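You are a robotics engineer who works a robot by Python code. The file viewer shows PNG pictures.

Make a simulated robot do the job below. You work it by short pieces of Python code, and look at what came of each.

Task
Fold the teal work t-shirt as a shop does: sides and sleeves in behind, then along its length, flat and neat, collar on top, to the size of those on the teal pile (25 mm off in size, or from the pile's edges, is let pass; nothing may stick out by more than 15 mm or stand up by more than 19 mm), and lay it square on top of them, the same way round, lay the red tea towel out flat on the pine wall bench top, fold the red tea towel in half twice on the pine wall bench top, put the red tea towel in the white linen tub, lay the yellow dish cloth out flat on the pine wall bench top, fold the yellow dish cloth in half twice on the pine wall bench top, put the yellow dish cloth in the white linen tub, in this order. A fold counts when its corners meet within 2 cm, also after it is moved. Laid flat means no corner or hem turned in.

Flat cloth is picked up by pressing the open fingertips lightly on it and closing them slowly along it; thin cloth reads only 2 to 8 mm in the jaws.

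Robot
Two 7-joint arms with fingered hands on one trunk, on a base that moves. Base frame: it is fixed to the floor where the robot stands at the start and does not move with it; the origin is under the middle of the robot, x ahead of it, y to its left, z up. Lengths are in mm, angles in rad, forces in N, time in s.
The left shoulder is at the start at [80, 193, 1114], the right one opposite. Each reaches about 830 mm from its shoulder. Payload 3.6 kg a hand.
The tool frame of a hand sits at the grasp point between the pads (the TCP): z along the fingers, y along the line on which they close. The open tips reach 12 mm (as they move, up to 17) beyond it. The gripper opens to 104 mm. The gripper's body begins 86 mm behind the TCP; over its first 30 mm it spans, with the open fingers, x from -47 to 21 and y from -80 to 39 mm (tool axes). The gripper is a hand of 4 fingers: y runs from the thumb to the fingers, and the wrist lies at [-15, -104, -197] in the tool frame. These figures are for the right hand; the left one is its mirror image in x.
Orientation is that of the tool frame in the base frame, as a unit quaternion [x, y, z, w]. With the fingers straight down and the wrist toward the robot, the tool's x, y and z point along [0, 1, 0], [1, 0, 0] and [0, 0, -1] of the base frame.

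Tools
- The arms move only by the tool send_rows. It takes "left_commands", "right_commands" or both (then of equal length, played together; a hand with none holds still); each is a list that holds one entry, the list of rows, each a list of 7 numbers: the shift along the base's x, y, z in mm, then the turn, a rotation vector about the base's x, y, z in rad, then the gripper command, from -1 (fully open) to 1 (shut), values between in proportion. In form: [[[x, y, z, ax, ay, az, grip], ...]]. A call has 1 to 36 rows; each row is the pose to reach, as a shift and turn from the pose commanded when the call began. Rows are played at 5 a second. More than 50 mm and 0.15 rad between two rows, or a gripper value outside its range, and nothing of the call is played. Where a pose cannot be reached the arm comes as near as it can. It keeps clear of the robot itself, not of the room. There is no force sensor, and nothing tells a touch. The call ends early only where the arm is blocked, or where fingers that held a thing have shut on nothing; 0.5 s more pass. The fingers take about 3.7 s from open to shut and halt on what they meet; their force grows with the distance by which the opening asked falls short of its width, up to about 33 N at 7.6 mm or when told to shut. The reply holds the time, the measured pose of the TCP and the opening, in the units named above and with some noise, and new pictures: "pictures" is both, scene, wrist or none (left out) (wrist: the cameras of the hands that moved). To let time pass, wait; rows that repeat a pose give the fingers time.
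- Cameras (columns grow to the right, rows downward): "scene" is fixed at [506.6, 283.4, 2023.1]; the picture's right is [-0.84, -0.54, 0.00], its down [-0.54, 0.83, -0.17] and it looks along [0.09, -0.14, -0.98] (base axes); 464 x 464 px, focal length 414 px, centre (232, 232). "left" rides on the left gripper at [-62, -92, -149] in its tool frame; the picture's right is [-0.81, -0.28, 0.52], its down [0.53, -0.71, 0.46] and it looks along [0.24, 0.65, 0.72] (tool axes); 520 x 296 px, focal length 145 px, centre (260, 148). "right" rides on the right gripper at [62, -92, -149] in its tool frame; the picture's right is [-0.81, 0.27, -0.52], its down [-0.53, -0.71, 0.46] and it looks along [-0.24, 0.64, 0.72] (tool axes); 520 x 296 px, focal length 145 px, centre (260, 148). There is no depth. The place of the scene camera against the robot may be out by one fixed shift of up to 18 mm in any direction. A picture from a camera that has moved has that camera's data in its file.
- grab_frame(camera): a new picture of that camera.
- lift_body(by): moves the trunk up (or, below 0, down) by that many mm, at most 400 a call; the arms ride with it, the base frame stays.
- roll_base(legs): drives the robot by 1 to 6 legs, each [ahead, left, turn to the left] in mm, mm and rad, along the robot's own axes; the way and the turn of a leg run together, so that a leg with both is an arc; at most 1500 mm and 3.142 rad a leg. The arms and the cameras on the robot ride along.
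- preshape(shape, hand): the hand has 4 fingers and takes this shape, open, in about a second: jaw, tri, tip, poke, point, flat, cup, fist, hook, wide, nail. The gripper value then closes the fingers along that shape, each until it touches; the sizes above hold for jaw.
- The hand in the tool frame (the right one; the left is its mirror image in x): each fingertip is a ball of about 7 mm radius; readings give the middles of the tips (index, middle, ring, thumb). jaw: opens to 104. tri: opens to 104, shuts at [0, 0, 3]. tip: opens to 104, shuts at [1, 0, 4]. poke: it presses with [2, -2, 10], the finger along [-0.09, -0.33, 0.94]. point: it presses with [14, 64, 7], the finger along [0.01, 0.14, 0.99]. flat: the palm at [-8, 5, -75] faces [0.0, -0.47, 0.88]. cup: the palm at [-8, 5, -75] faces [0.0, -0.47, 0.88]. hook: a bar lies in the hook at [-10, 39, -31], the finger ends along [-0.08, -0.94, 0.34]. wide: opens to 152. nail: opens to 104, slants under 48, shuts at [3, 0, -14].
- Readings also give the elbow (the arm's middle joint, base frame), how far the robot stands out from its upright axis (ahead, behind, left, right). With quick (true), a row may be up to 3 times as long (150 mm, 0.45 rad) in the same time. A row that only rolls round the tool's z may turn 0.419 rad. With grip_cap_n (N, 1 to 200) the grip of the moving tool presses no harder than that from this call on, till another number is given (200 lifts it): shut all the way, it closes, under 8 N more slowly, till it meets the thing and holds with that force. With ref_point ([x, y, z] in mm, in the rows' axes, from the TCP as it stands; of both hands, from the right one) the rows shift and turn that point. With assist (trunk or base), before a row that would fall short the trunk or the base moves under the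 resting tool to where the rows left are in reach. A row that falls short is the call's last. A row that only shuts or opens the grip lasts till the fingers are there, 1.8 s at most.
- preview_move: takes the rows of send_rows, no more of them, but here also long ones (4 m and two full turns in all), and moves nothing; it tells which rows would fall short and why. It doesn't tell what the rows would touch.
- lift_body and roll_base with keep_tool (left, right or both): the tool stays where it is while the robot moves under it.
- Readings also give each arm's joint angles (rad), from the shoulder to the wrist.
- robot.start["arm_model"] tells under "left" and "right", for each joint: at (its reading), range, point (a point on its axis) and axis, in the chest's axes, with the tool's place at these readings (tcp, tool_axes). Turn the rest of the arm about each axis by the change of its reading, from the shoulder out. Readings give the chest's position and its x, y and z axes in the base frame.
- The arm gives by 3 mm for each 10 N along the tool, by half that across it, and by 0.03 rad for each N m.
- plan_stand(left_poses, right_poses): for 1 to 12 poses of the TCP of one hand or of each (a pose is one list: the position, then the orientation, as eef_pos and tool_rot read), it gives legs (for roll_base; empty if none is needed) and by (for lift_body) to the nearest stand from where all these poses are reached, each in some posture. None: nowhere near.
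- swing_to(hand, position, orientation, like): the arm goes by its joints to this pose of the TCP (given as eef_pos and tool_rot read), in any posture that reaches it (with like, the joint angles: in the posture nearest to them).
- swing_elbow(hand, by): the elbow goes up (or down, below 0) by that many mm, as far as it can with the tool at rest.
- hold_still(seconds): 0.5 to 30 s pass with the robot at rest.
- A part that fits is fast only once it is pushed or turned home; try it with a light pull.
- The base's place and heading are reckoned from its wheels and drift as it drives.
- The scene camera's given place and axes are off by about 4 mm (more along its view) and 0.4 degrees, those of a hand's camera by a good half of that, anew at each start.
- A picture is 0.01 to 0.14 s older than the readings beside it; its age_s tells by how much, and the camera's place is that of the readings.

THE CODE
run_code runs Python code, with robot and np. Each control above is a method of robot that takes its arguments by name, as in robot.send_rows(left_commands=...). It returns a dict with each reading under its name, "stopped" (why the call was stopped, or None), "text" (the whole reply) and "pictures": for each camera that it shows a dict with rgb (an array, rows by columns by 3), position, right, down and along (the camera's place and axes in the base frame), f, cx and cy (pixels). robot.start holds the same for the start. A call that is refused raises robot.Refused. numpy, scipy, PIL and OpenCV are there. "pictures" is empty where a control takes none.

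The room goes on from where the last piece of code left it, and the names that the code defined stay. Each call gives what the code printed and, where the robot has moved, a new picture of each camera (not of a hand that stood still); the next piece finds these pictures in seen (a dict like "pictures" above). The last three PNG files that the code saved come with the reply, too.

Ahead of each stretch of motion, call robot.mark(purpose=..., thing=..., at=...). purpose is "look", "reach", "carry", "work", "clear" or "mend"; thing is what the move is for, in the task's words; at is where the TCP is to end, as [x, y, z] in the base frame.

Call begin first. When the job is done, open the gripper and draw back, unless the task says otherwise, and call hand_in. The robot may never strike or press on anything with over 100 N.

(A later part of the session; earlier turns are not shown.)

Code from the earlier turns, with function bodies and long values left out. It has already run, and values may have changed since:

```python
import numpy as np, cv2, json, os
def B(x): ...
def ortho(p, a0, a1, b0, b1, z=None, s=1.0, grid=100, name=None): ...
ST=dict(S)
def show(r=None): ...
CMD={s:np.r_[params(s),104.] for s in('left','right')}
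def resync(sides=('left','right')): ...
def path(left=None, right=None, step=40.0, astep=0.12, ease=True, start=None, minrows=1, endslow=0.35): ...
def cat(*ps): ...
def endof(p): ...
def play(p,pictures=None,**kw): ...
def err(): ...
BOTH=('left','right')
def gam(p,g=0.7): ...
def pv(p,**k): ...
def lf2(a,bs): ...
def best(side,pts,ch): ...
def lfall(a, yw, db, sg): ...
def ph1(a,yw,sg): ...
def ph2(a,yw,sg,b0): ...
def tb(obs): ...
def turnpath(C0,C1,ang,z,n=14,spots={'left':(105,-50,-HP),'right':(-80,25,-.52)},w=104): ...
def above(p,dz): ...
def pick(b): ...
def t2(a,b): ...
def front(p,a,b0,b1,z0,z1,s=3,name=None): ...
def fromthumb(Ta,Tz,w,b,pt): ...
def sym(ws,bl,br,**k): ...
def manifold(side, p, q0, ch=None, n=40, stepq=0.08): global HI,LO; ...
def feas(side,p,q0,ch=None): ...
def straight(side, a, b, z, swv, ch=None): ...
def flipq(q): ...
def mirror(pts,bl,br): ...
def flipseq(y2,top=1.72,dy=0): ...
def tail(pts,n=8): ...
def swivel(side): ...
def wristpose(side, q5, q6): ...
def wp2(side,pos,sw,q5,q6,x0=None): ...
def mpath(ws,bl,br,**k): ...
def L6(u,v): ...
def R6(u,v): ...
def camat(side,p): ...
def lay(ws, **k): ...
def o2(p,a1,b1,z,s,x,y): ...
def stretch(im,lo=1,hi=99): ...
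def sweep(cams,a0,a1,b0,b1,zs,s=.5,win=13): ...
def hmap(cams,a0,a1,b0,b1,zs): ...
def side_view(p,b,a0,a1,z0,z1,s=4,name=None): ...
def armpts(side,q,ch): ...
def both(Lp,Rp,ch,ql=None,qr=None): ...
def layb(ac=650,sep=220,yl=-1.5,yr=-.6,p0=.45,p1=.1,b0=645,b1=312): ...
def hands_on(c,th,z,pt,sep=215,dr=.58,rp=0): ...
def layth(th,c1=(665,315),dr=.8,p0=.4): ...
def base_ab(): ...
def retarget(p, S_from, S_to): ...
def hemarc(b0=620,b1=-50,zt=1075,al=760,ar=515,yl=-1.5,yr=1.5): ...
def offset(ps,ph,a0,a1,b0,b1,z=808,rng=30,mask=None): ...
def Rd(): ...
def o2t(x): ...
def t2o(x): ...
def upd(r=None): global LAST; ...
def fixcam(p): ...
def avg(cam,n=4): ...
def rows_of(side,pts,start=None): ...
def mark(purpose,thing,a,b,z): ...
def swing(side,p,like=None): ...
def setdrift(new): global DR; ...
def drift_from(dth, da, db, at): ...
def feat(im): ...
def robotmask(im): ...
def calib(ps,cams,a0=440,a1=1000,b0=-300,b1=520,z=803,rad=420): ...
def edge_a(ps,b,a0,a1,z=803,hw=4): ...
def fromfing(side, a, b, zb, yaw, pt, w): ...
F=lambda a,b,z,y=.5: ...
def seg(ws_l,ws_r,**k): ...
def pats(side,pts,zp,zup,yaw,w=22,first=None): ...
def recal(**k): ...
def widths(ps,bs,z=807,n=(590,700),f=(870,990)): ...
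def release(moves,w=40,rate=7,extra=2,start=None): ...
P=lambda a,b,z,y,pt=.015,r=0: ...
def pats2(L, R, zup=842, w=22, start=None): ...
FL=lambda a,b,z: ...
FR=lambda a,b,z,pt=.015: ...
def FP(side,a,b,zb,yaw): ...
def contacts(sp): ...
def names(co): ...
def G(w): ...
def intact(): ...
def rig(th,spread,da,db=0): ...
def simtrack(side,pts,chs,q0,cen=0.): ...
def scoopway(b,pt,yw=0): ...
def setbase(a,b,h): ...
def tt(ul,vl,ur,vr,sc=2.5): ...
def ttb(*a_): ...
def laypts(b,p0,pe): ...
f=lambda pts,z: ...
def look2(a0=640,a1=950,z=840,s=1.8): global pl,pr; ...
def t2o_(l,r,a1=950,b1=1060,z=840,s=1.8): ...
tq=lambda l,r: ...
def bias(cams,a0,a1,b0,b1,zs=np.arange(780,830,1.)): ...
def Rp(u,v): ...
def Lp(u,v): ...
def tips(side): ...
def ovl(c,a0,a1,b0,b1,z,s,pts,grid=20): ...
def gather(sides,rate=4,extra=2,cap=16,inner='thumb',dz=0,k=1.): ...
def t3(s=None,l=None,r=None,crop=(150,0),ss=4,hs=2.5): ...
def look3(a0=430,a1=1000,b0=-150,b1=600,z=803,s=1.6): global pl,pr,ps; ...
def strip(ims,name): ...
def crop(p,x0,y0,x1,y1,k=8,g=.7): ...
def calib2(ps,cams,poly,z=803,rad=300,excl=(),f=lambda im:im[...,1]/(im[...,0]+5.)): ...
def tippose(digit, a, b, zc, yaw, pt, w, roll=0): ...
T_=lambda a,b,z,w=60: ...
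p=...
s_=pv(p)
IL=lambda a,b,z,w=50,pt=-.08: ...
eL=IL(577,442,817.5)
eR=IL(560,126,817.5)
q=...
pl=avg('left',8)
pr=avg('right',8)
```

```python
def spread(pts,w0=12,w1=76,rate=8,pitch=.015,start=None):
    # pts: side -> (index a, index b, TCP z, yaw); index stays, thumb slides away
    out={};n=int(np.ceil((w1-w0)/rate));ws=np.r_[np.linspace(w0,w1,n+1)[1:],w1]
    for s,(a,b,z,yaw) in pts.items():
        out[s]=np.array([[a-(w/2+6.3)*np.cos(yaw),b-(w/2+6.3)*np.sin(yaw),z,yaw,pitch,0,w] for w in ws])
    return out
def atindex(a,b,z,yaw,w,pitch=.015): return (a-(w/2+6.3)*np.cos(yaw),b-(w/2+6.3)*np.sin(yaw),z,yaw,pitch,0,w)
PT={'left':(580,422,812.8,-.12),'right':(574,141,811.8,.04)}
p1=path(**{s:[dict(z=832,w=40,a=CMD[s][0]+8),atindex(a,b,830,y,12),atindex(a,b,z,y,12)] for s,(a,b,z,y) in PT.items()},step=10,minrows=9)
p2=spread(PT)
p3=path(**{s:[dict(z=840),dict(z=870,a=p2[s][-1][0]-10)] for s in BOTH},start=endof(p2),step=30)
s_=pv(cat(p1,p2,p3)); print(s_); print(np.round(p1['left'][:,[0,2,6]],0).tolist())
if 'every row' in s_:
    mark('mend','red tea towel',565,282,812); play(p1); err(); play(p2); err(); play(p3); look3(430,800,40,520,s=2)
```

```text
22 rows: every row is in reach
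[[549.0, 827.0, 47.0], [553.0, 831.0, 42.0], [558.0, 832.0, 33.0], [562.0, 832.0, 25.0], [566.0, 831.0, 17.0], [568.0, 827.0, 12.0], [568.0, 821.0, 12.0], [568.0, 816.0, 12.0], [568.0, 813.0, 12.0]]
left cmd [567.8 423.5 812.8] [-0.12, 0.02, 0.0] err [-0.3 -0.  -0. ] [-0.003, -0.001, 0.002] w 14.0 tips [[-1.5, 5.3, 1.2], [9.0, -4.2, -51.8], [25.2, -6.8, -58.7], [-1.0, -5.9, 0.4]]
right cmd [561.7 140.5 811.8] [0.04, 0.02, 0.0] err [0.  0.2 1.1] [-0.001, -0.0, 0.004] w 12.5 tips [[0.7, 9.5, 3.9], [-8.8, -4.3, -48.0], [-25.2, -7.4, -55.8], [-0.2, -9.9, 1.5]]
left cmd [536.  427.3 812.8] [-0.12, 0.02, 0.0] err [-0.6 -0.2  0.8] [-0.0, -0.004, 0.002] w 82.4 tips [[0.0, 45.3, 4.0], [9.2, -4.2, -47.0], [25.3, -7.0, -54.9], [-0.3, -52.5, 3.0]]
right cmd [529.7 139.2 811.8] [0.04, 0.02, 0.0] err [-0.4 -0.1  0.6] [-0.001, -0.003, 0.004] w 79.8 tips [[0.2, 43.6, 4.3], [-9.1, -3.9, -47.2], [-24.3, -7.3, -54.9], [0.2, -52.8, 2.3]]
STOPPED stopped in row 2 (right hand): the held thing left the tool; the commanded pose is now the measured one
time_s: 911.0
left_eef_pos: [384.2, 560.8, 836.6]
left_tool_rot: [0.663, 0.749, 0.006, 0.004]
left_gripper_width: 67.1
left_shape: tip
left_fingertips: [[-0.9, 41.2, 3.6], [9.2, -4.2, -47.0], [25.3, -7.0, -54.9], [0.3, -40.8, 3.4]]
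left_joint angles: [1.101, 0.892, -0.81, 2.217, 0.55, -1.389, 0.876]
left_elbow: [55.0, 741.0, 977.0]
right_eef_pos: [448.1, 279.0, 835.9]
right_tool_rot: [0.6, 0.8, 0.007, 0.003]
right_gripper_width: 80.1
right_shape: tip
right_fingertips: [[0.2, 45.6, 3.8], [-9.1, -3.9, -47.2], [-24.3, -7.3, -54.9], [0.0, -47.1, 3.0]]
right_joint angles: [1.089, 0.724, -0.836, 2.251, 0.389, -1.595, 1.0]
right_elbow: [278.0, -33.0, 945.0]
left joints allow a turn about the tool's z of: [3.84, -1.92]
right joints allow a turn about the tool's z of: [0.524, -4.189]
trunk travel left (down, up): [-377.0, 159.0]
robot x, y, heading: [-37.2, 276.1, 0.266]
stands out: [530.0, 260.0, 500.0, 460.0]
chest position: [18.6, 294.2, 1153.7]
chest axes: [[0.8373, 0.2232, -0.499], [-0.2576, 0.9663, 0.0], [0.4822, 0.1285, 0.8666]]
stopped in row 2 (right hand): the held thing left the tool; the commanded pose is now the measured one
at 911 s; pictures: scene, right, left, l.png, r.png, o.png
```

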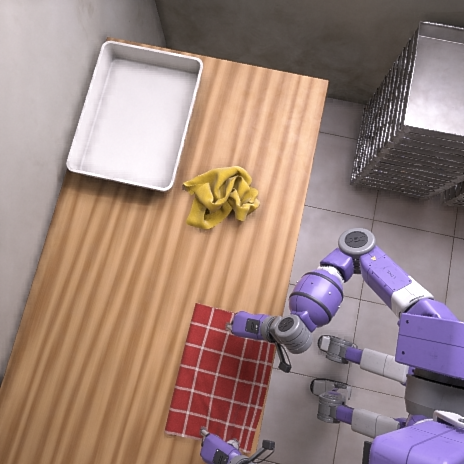

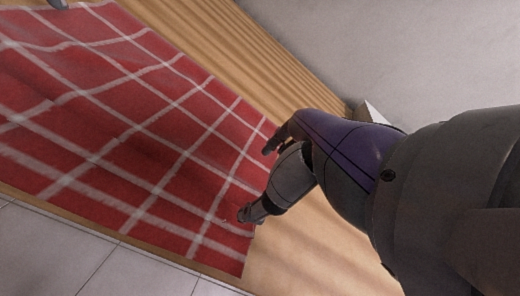

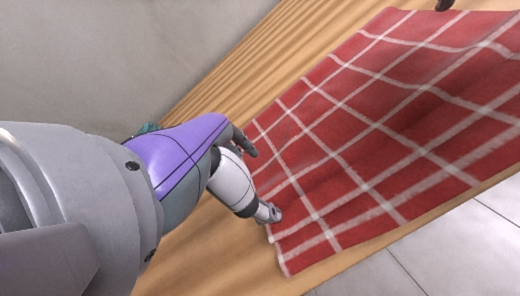

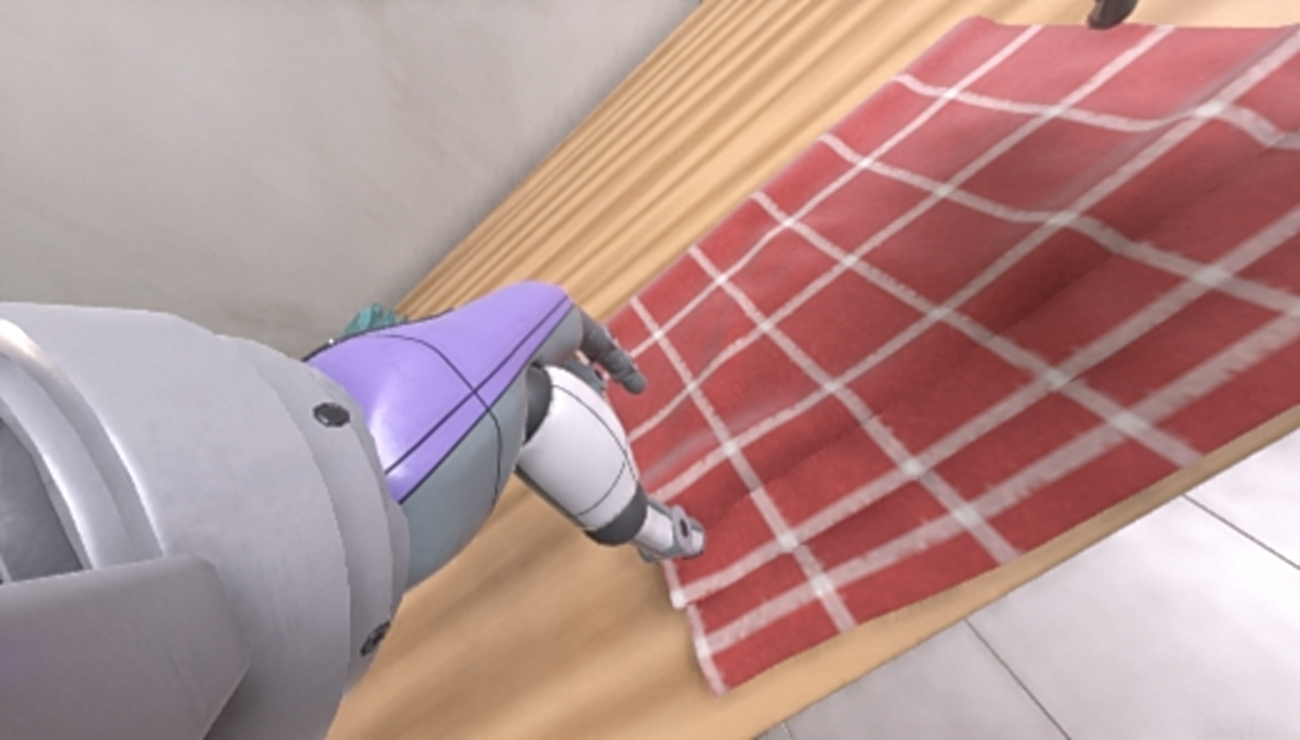

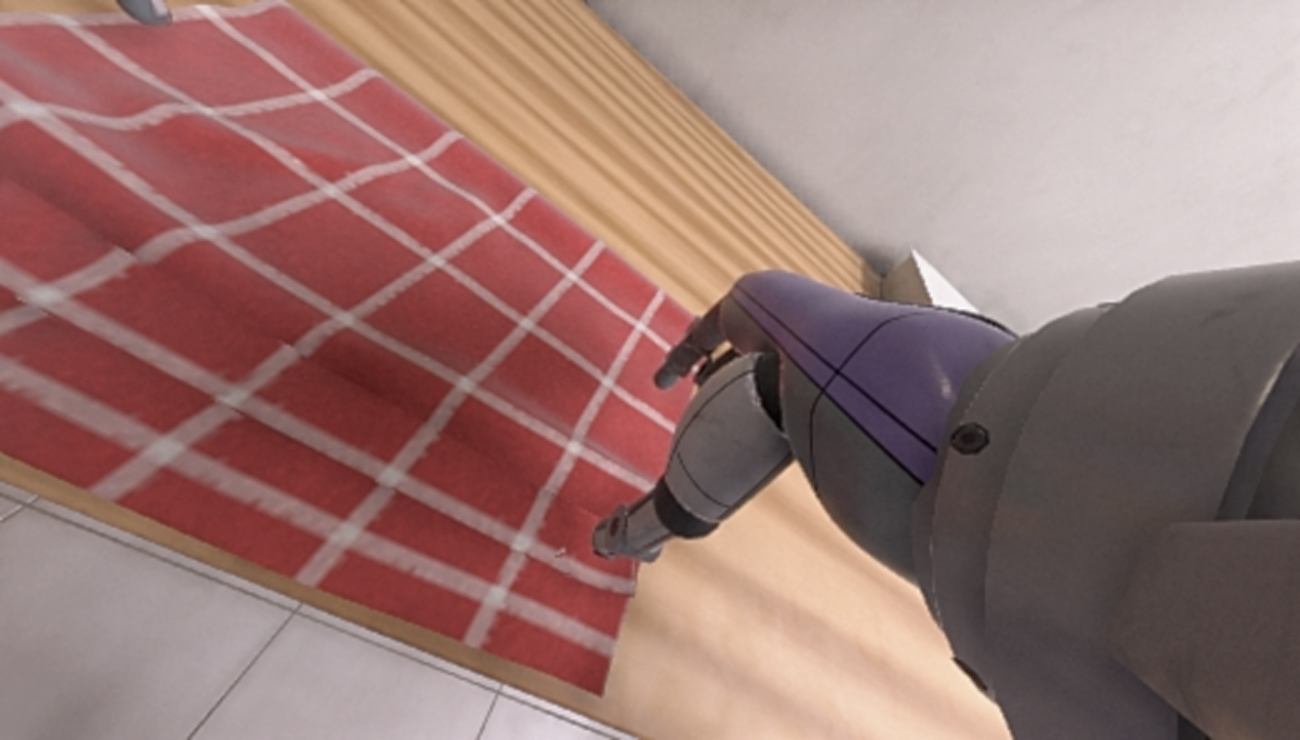

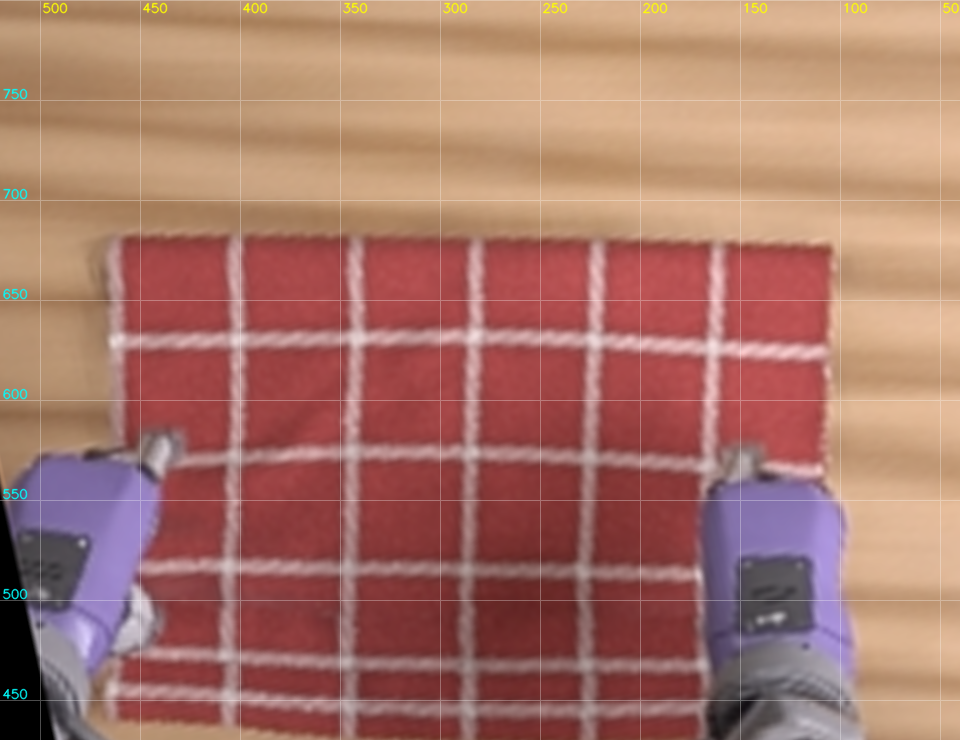

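```python
resync(); CMD['left'][6]=70; CMD['right'][6]=78
p1=path(left=[(600,438,850,-.04,0,0,45),(668,446,838,-.02,-.015,0,28),(670,446,812)],right=[(595,128,850,0,0,0,45),(663,122,838,-.02,-.015,0,28),(665,122,811)],step=30)
s_=pv(p1); print(s_)
test=path(left=[dict(a=640,z=840),dict(a=550,z=940,pitch=.15),dict(a=455,z=1040,pitch=.3),dict(a=450,z=1075)],right=[dict(a=635,z=840),dict(a=545,z=940,pitch=.15),dict(a=450,z=1040,pitch=.3),dict(a=445,z=1075)],start=endof(p1),step=35)
print(pv(cat(p1,test)))
if 'every row' in s_:
    mark('mend','red tea towel',668,284,812); play(p1); err()
    gather(BOTH,rate=4.7,extra=2,cap=12,dz=-.8); print(ST['left_gripper_width'],ST['right_gripper_width'])
    p=path(left=[dict(a=650,z=826),dict(a=610,z=875,pitch=.1)],right=[dict(a=645,z=826),dict(a=605,z=875,pitch=.1)],step=24)
    play(p); show(); look3(400,800,40,520,s=2)
```

```text
8 rows: every row is in reach
20 rows: left hand would fall short: row 16, 17, 18, 19, 20 (row 16: joint 4 at its end (1 is at the shoulder); short by 26.0 mm and 0.035 rad; the last pose is in reach with the trunk moved by -150.0 mm; with assist the robot looks for a  | right hand would fall short: row 16, 17, 18, 19, 20 (row 16: joint 4 at its end (1 is at the shoulder); short by 34.0 mm and 0.052 rad; the last pose is in reach with the trunk moved by -150.0 mm; with assist the robot looks for a
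left cmd [670. 446. 812.] [-0.02, -0.02, 0.0] err [-0.   0.3  2.1] [-0.001, 0.004, 0.004] w 27.6 tips [[-0.3, 21.0, 3.5], [9.2, -4.2, -47.0], [25.3, -7.0, -54.9], [0.6, -23.0, 3.2]]
right cmd [665. 122. 811.] [-0.02, -0.02, 0.0] err [0.2 0.2 1.7] [0.002, 0.005, -0.0] w 28.1 tips [[0.1, 20.5, 4.8], [-7.7, -3.6, -46.9], [-24.3, -7.3, -54.9], [-0.4, -19.1, 2.7]]
0.0 10.9
left abz [610.1 445.7 875.2] w 0.0 y [0.99, -0.02, 0.1] z [0.1, -0.0, -1.0] q [1.23, 0.8, -0.76, 2.03, 0.54, -1.4, 0.83] elb [293.5 663.8 982. ]
right abz [604.7 122.5 874.7] w 7.5 y [1.0, -0.02, 0.1] z [0.1, -0.0, -1.0] q [1.22, 0.67, -0.77, 2.07, 0.41, -1.55, 0.92] elb [ 320.2 -108.7  959. ]
base ab [ 58.  253.7] head 0.021 chest [ 116.6  257.7 1153.9] travel [-377.0, 159.0] t 917.1 stopped None
at 917 s; pictures: scene, right, left, l.png, r.png, o.png
```

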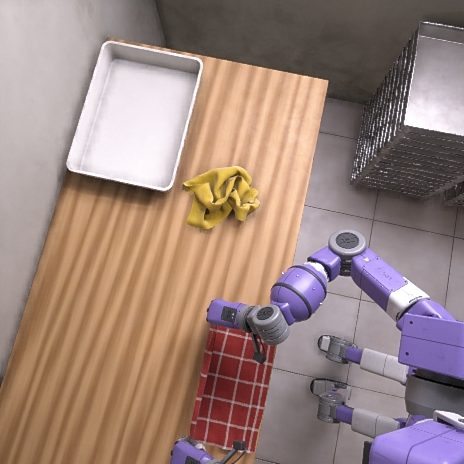

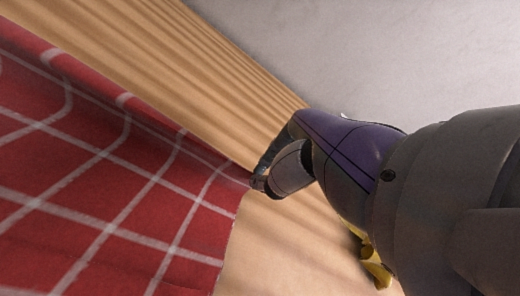

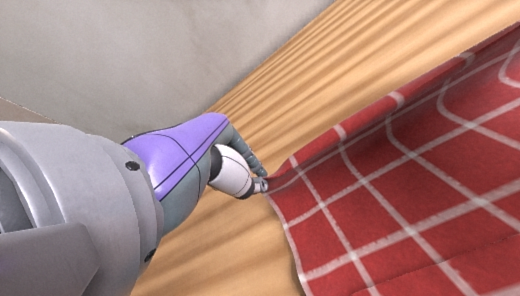

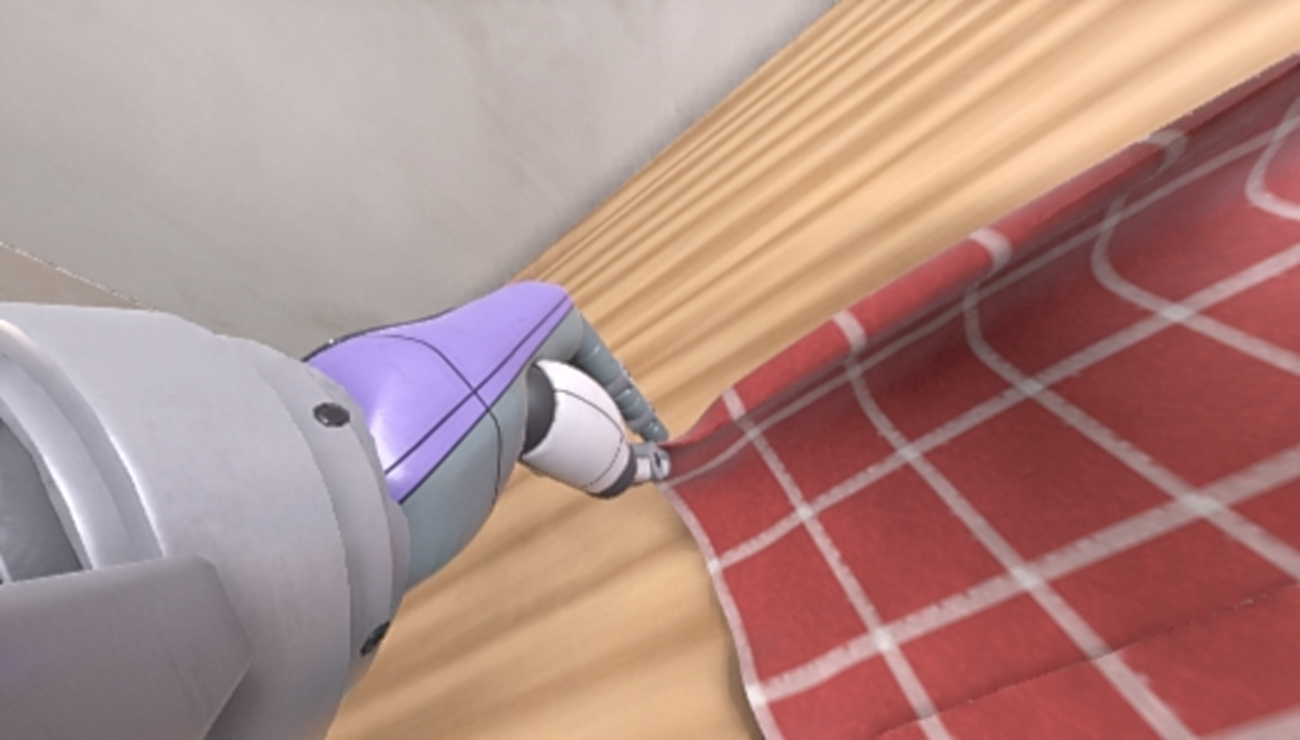

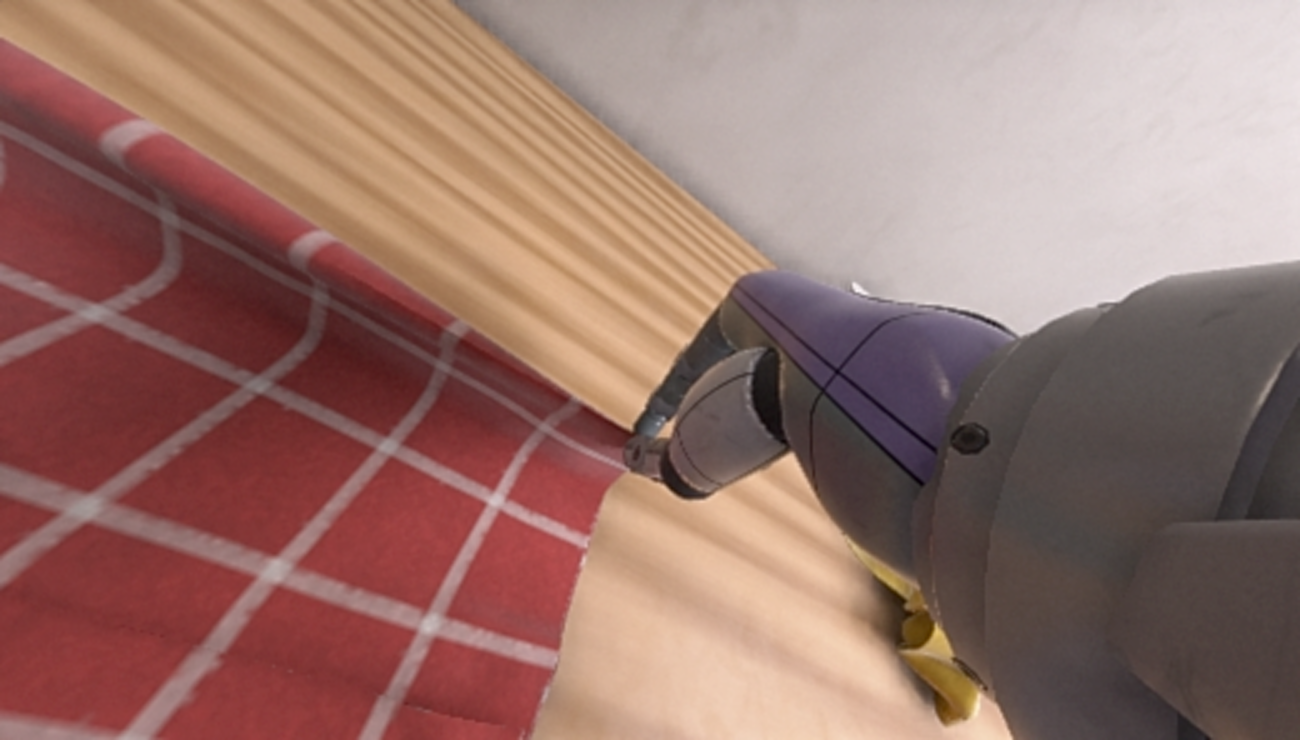

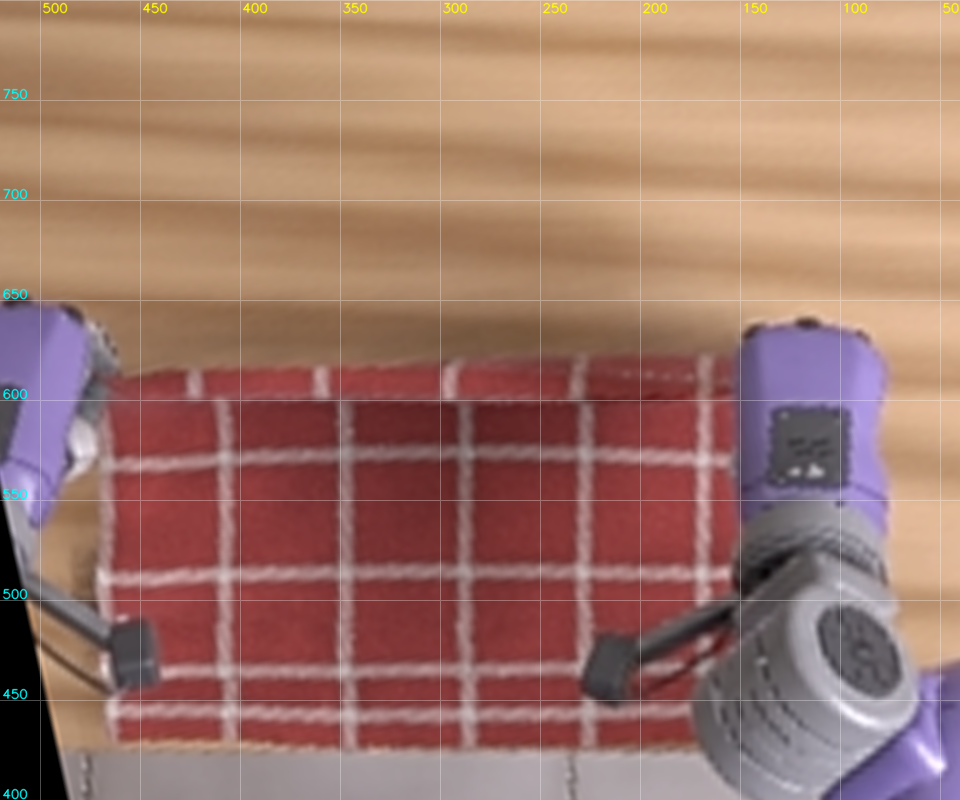

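```python
p=path(left=[dict(a=580,z=950,pitch=.2),dict(a=570,z=1085,pitch=.3)],right=[dict(a=578,z=950,pitch=.2),dict(a=570,z=1085,pitch=.3)],step=32)
s_=pv(p); print(s_)
if 'every row' in s_:
    mark('mend','red tea towel',570,284,1085); play(p); show(); look3(400,800,40,560,s=2)
```

```text
9 rows: every row is in reach
left abz [ 569.8  445.8 1085.4] w 0.0 y [0.96, -0.01, 0.29] z [0.29, -0.01, -0.96] q [1.6, 0.83, -0.57, 2.3, 0.8, -1.79, 0.89] elb [ 335.  673. 1059.]
right abz [ 569.8  122.3 1085.4] w 7.5 y [0.96, -0.02, 0.29] z [0.29, -0.0, -0.96] q [1.76, 0.75, -0.78, 2.31, 0.76, -1.88, 1.09] elb [ 376.2 -127.8 1084. ]
base ab [ 58.  253.7] head 0.021 chest [ 116.5  257.7 1153.5] travel [-377.0, 159.0] t 919.3 stopped None
at 920 s; pictures: scene, right, left, l.png, r.png, o.png
```

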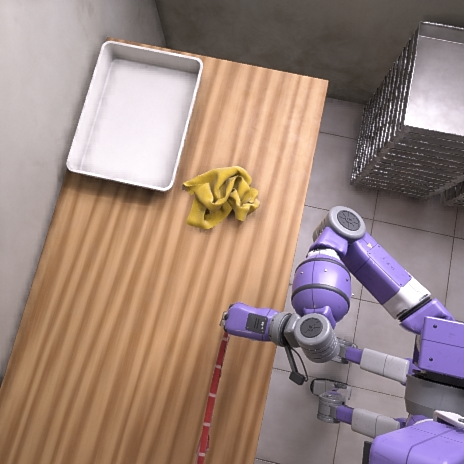

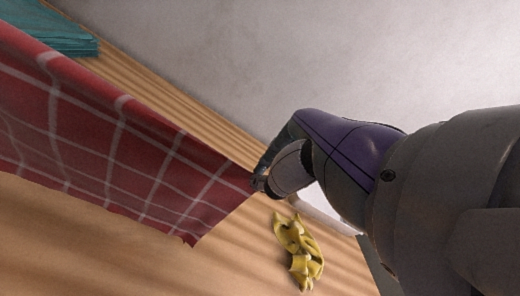

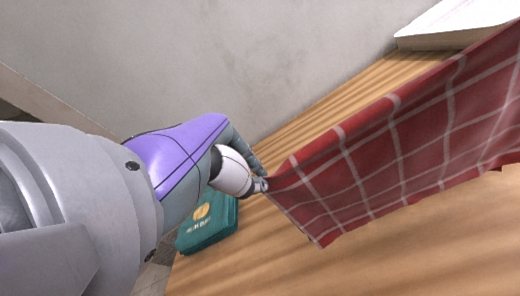

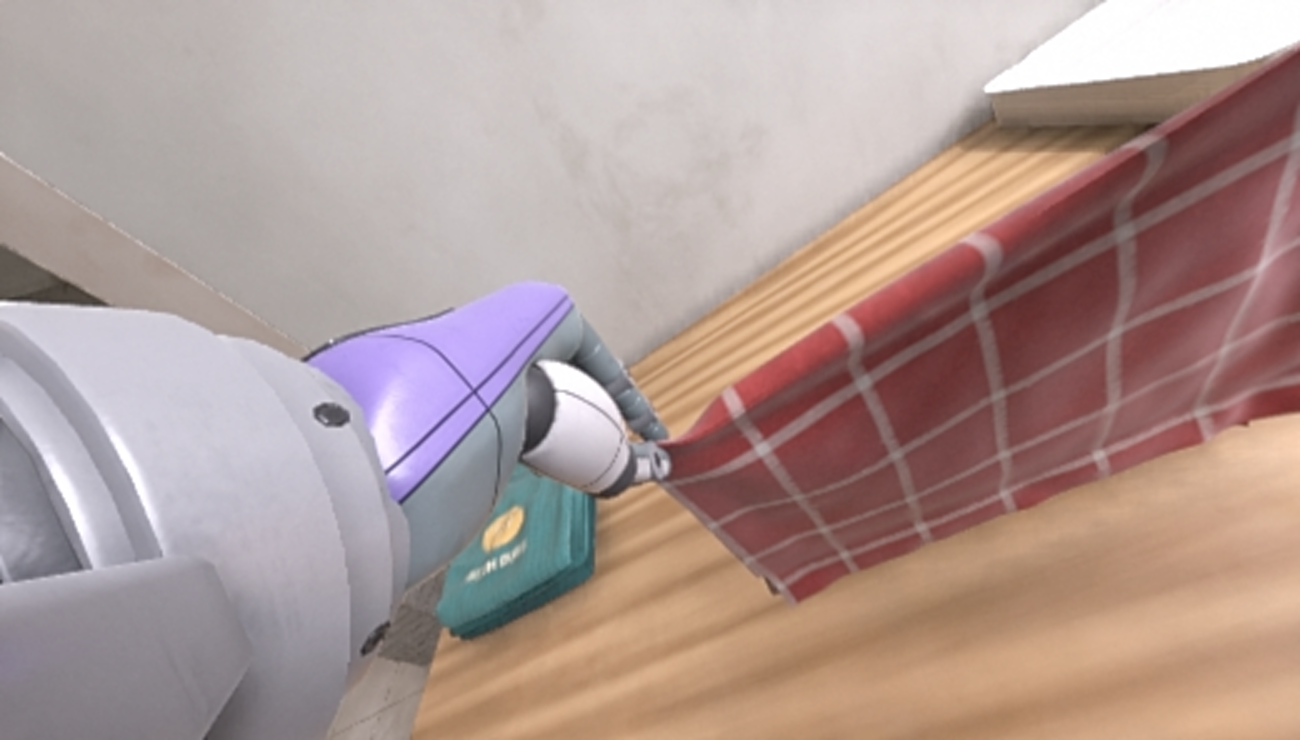

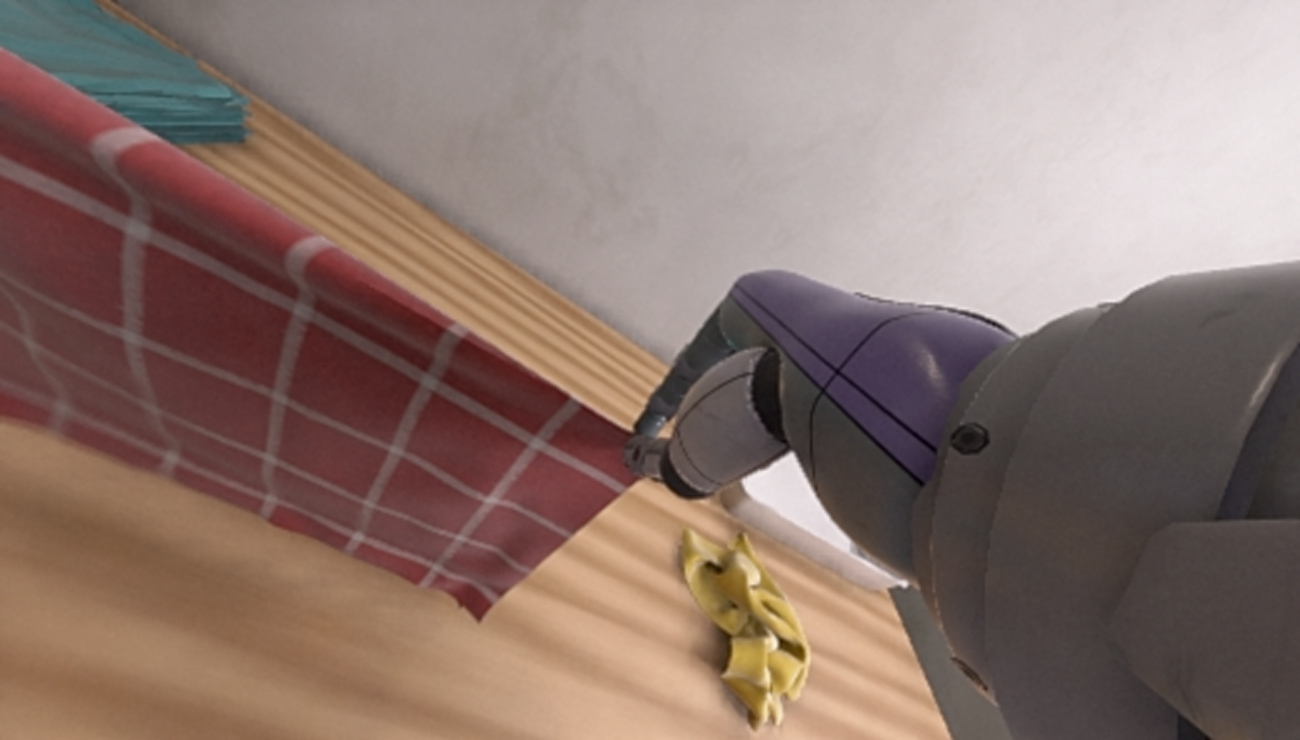

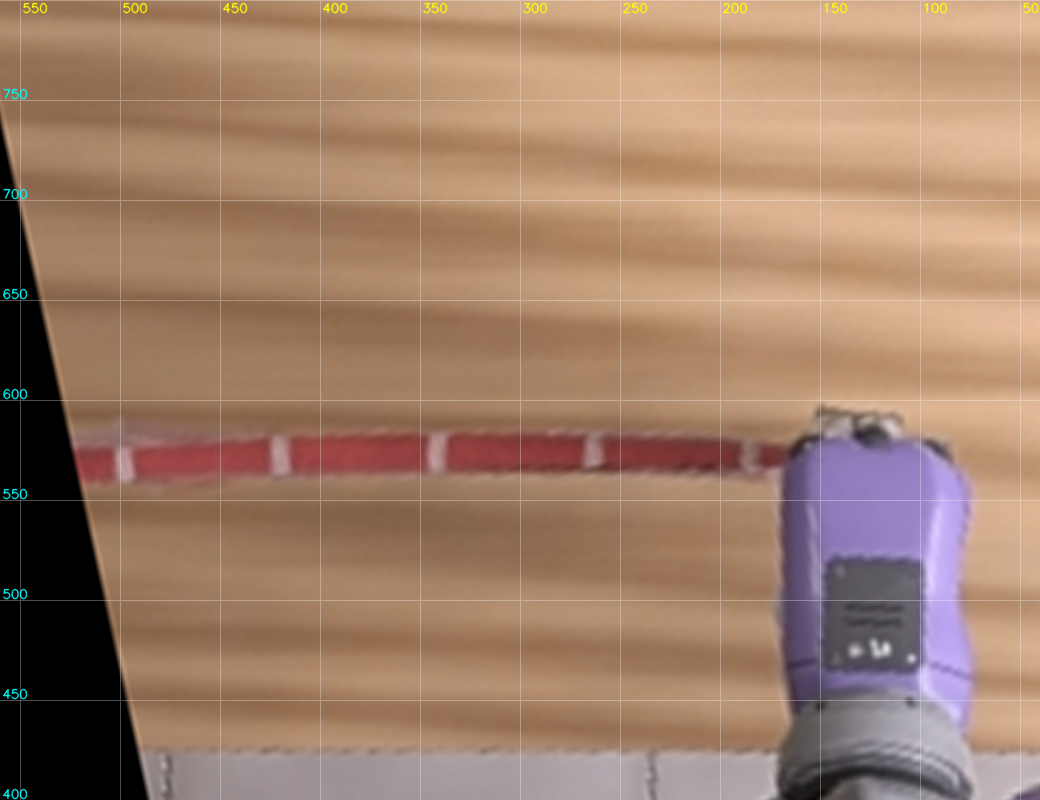

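```python
pl=avg('left',8);pr=avg('right',8)
front(gam(pl,.6),570,90,480,800,1110,s=3,name='a.png'); front(gam(pr,.55),570,90,480,800,1110,s=3,name='b.png')
strip([crop(pl,290,150,520,255,6,.6)],'c.png')
```

```text
at 922 s; pictures: a.png, b.png, c.png
```

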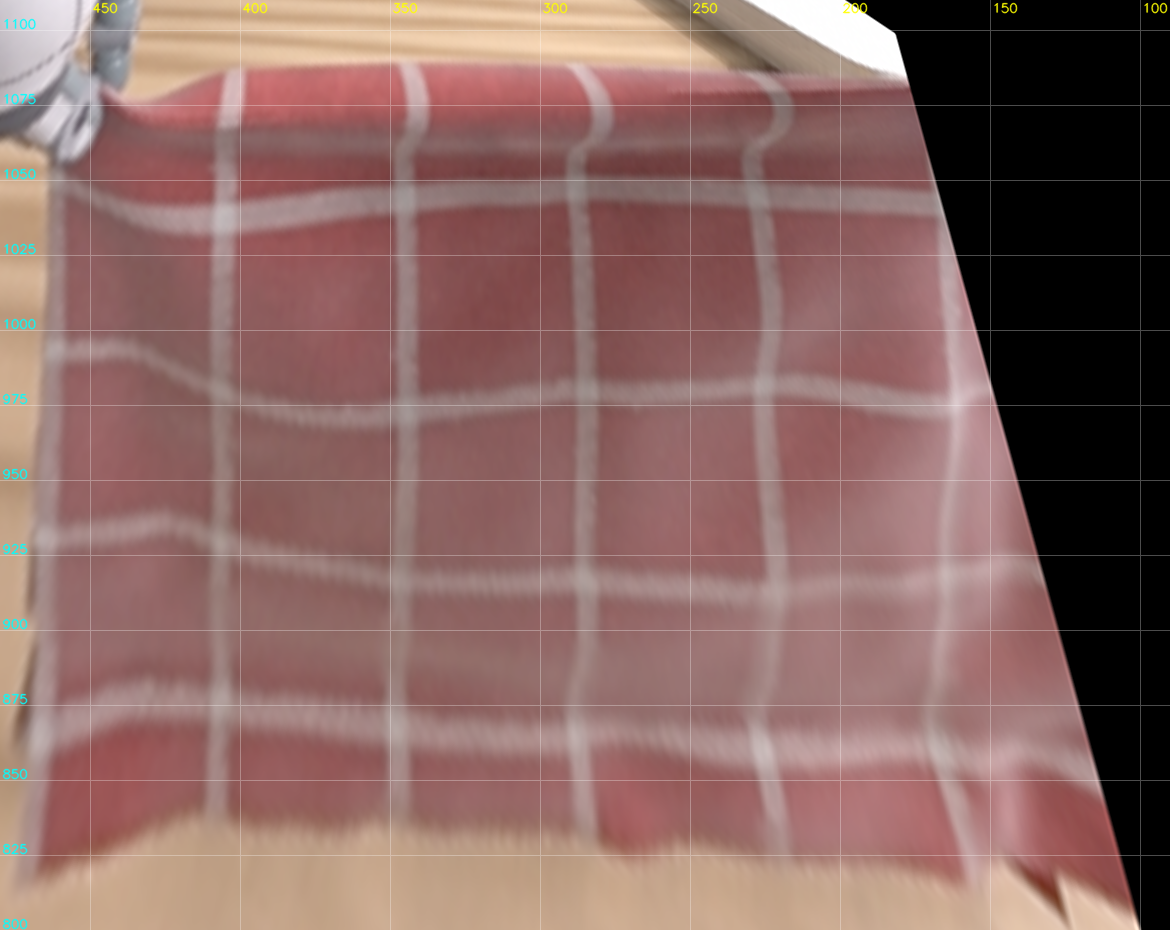

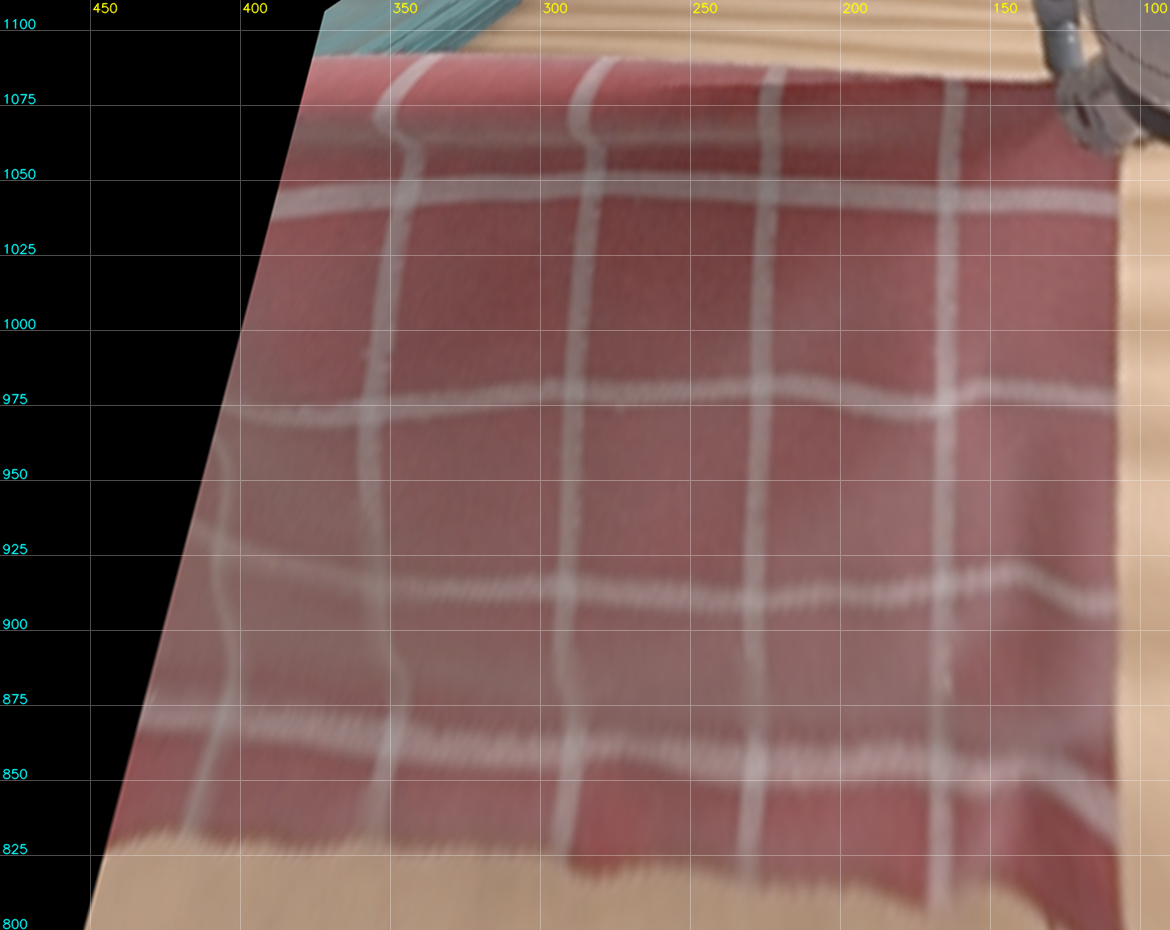

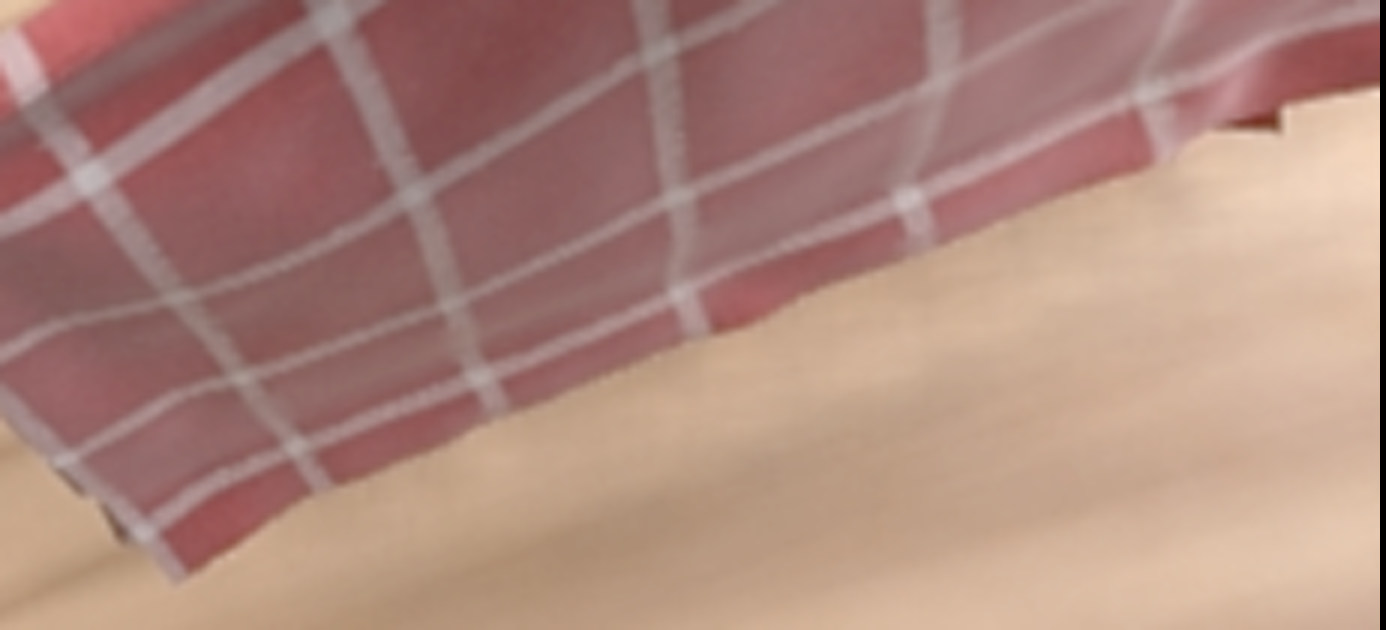

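```python
def pair(ws,**k):
    # ws: (a_mid,b_mid,z,heading,pitch,sep[,yaw offset left, yaw offset right, w])
    L=[];R=[]
    for w in ws:
        a,b,z,h,pt,s=w[:6];ol,orr=(w[6],w[7]) if len(w)>6 else (0,0);n=np.array([-np.sin(h),np.cos(h)])*s/2;ww=w[8] if len(w)>8 else None
        L.append((a+n[0],b+n[1],z,h+ol,pt,0,ww));R.append((a-n[0],b-n[1],z,h+orr,pt,0,ww))
    return path(left=L,right=R,**k)
def pvfull(p,**k):
    n=len(next(iter(p.values())));idx=np.unique(np.linspace(0,n-1,min(n,36)).round().astype(int))
    r=robot.preview_move(**{s+'_commands':[rows_of(s,v[idx])] for s,v in p.items()},**k);return r['text']
for h,Hc,da in ((.7,(570,150),45),(.78,(580,150),45),(-.7,(570,400),45)):
    e=np.array([np.cos(h),np.sin(h)]);H0=np.array(Hc,float)-[da,0]
    ws=[(*(H0+e*5),1075,h,.15,323),(*(H0+e*45),1035,h,.15,323),(*(H0+e*140),930,h,.25,323),(*(H0+e*236),822,h,.35,323)]
    p=pair(ws,step=45,astep=.14); C=H0+e*124; h2=h-np.sign(h)*np.pi/2
    q=pair([(*(C+e*50),900,h/2,.1,300),(*C,880,h2,0,222),(*C,811,h2,-.015,222),(*C,1010,h2,0,222)],start=endof(p),step=45,astep=.14)
    print(h,pv(p)[:400]); print('   ',pv(cat(p,q))[:500])
```

```text
0.7 15 rows: every row is in reach
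    35 rows: every row is in reach
0.78 16 rows: every row is in reach
    36 rows: every row is in reach
-0.7 15 rows: every row is in reach
    35 rows: every row is in reach
at 922 s; pictures: scene
```

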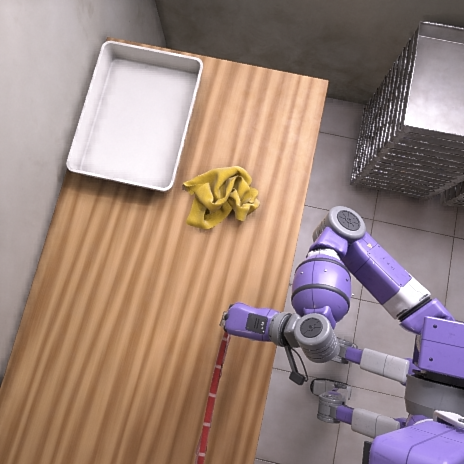

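```python
h=.7;e=np.array([np.cos(h),np.sin(h)]);H0=np.array([575.,150])
p=pair([(*(H0-[48,0]-e*25),1078,h,.15,323)],step=30,astep=.09); s_=pv(p); print(s_)
if 'every row' in s_:
    mark('carry','red tea towel',*(H0-e*25),1078); play(p)
    r=upd(robot.roll_base(legs=[[48,0,0]])); resync(); print(r['stopped']); show()
    c0=(CMD['left'][:2]+CMD['right'][:2])/2; H0=c0+e*25; print(H0)
    p=pair([(*(H0+e*8),1050,h,.15,323),(*(H0+e*48),1020,h,.15,323),(*(H0+e*142),925,h,.25,323),(*(H0+e*226),840,h,.35,323)],step=28)
    q=pair([(*(H0+e*242),820,h,.35,323)],start=endof(p))
    s_=pv(cat(p,q)); print(s_)
    if 'every row' in s_:
        mark('work','red tea towel',*(H0+e*226),840); play(p); show(); look3(420,950,-30,520,s=1.8)
```

```text
10 rows: left hand would fall short: row 10 (row 10: the arm would meet the robot's body; short by 6.0 mm and 0.017 rad; the last pose is in reach with the trunk moved by 50.0 mm; with assist the robot looks for a place from which the rows
at 922 s; pictures: scene
```

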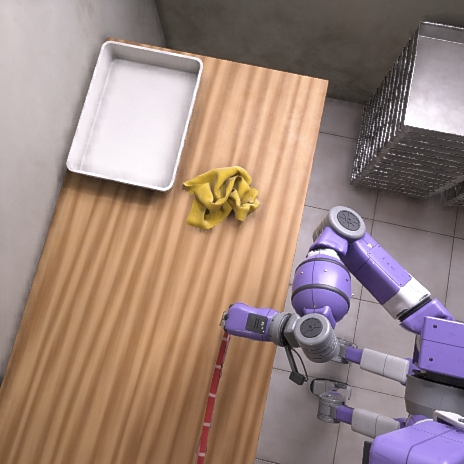

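```python
h=.7;e=np.array([np.cos(h),np.sin(h)])
p=pair([(532,185,1078,h,.15,323,-.15,0)],step=30,astep=.09); s_=pv(p); print(s_)
c0=np.array([532,185.]);H0=c0+e*25
t_=pair([(*(H0+e*8),1050,h,.15,323,-.15,0),(*(H0+e*142),925,h,.25,323,-.05,0),(*(H0+e*242),820,h,.35,323,0,0)],start=endof(p)); print(pv(cat(p,t_)))
if 'every row' in s_ and 'every row' in pv(cat(p,t_)):
    mark('carry','red tea towel',560,140,1078); play(p)
    r=upd(robot.roll_base(legs=[[28,-45,0]])); resync(); print(r['stopped']); show()
    c0=(CMD['left'][:2]+CMD['right'][:2])/2; H0=c0+e*25; print(H0)
    p=pair([(*(H0+e*8),1050,h,.15,323,-.15,0),(*(H0+e*48),1020,h,.15,323,-.12,0),(*(H0+e*142),925,h,.25,323,-.05,0),(*(H0+e*226),840,h,.35,323)],step=28)
    q=pair([(*(H0+e*242),820,h,.35,323)],start=endof(p))
    s_=pv(cat(p,q)); print(s_)
    if 'every row' in s_:
        mark('work','red tea towel',*(H0+e*226),840); play(p); show(); look3(420,950,-30,520,s=1.8)
```

```text
10 rows: every row is in reach
21 rows: right hand would fall short: row 21 (row 21: the arm is stretched; short by 15.0 mm and 0.017 rad; the last pose is in reach with the trunk moved by -50.0 mm; with assist the robot looks for a place from which the rows are in reac
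at 922 s; pictures: scene
```

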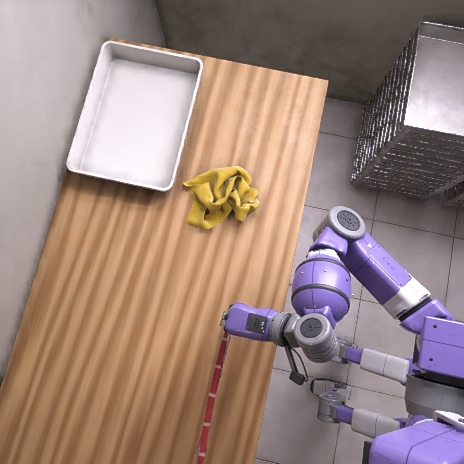

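```python
p=pair([(524,185,1078,h,.15,323,-.15,0)],step=30,astep=.09); s_=pv(p); print(s_)
c0=np.array([524,185.]);H0=c0+e*25
t_=pair([(*(H0+e*8),1050,h,.15,323,-.15,0),(*(H0+e*142),925,h,.3,323,-.05,-.1),(*(H0+e*246),820,h,.48,323,0,-.2)],start=endof(p)); print(pv(cat(p,t_)))
if 'every row' in s_ and 'every row' in pv(cat(p,t_)):
    mark('carry','red tea towel',560,140,1078); play(p)
    r=upd(robot.roll_base(legs=[[36,-45,0]])); resync(); print(r['stopped']); show()
    c0=(CMD['left'][:2]+CMD['right'][:2])/2; H0=c0+e*25; print(H0)
    p=pair([(*(H0+e*8),1050,h,.15,323,-.15,0),(*(H0+e*48),1020,h,.18,323,-.12,0),(*(H0+e*142),925,h,.3,323,-.05,-.1),(*(H0+e*226),840,h,.46,323,0,-.2)],step=28)
    q=pair([(*(H0+e*242),820,h,.48,323,0,-.2)],start=endof(p))
    s_=pv(cat(p,q)); print(s_)
    if 'every row' in s_:
        mark('work','red tea towel',*(H0+e*226),840); play(p); show(); look3(420,950,-30,520,s=1.8)
```

```text
10 rows: every row is in reach
21 rows: every row is in reach
None
left abz [ 457.3  264.1 1077.6] w 0.0 y [0.85, 0.51, 0.15] z [0.12, 0.08, -0.99] q [2.7, 0.31, -1.57, 2.35, 1.65, -1.95, 2.47] elb [ 418.5  479.  1317. ]
right abz [ 665.1   16.9 1077.7] w 7.5 y [0.76, 0.63, 0.15] z [0.12, 0.1, -0.99] q [1.7, 0.89, -0.61, 1.76, 1.4, -1.44, 0.01] elb [ 378.9 -207.9 1084. ]
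base ab [ 94.9 213.3] head 0.017 chest [ 153.9  213.4 1153.2] travel [-377.0, 160.0] t 925.4 stopped None
[580.3 156.6]
16 rows: every row is in reach
left abz [648.9 426.1 840.2] w 0.0 y [0.68, 0.58, 0.45] z [0.34, 0.29, -0.89] q [2.17, 0.51, -2.27, 1.95, 0.52, -1.72, 2.41] elb [ 449.3  544.5 1146. ]
right abz [856.3 179.4 839.7] w 7.5 y [0.79, 0.43, 0.45] z [0.39, 0.22, -0.9] q [1.47, 0.24, -0.8, 0.94, 0.84, -0.51, -0.1] elb [435.9 -29.3 979. ]
base ab [ 95.1 213.1] head 0.017 chest [ 153.7  213.8 1152.9] travel [-377.0, 160.0] t 928.6 stopped None
at 929 s; pictures: scene, right, left, l.png, r.png, o.png
```

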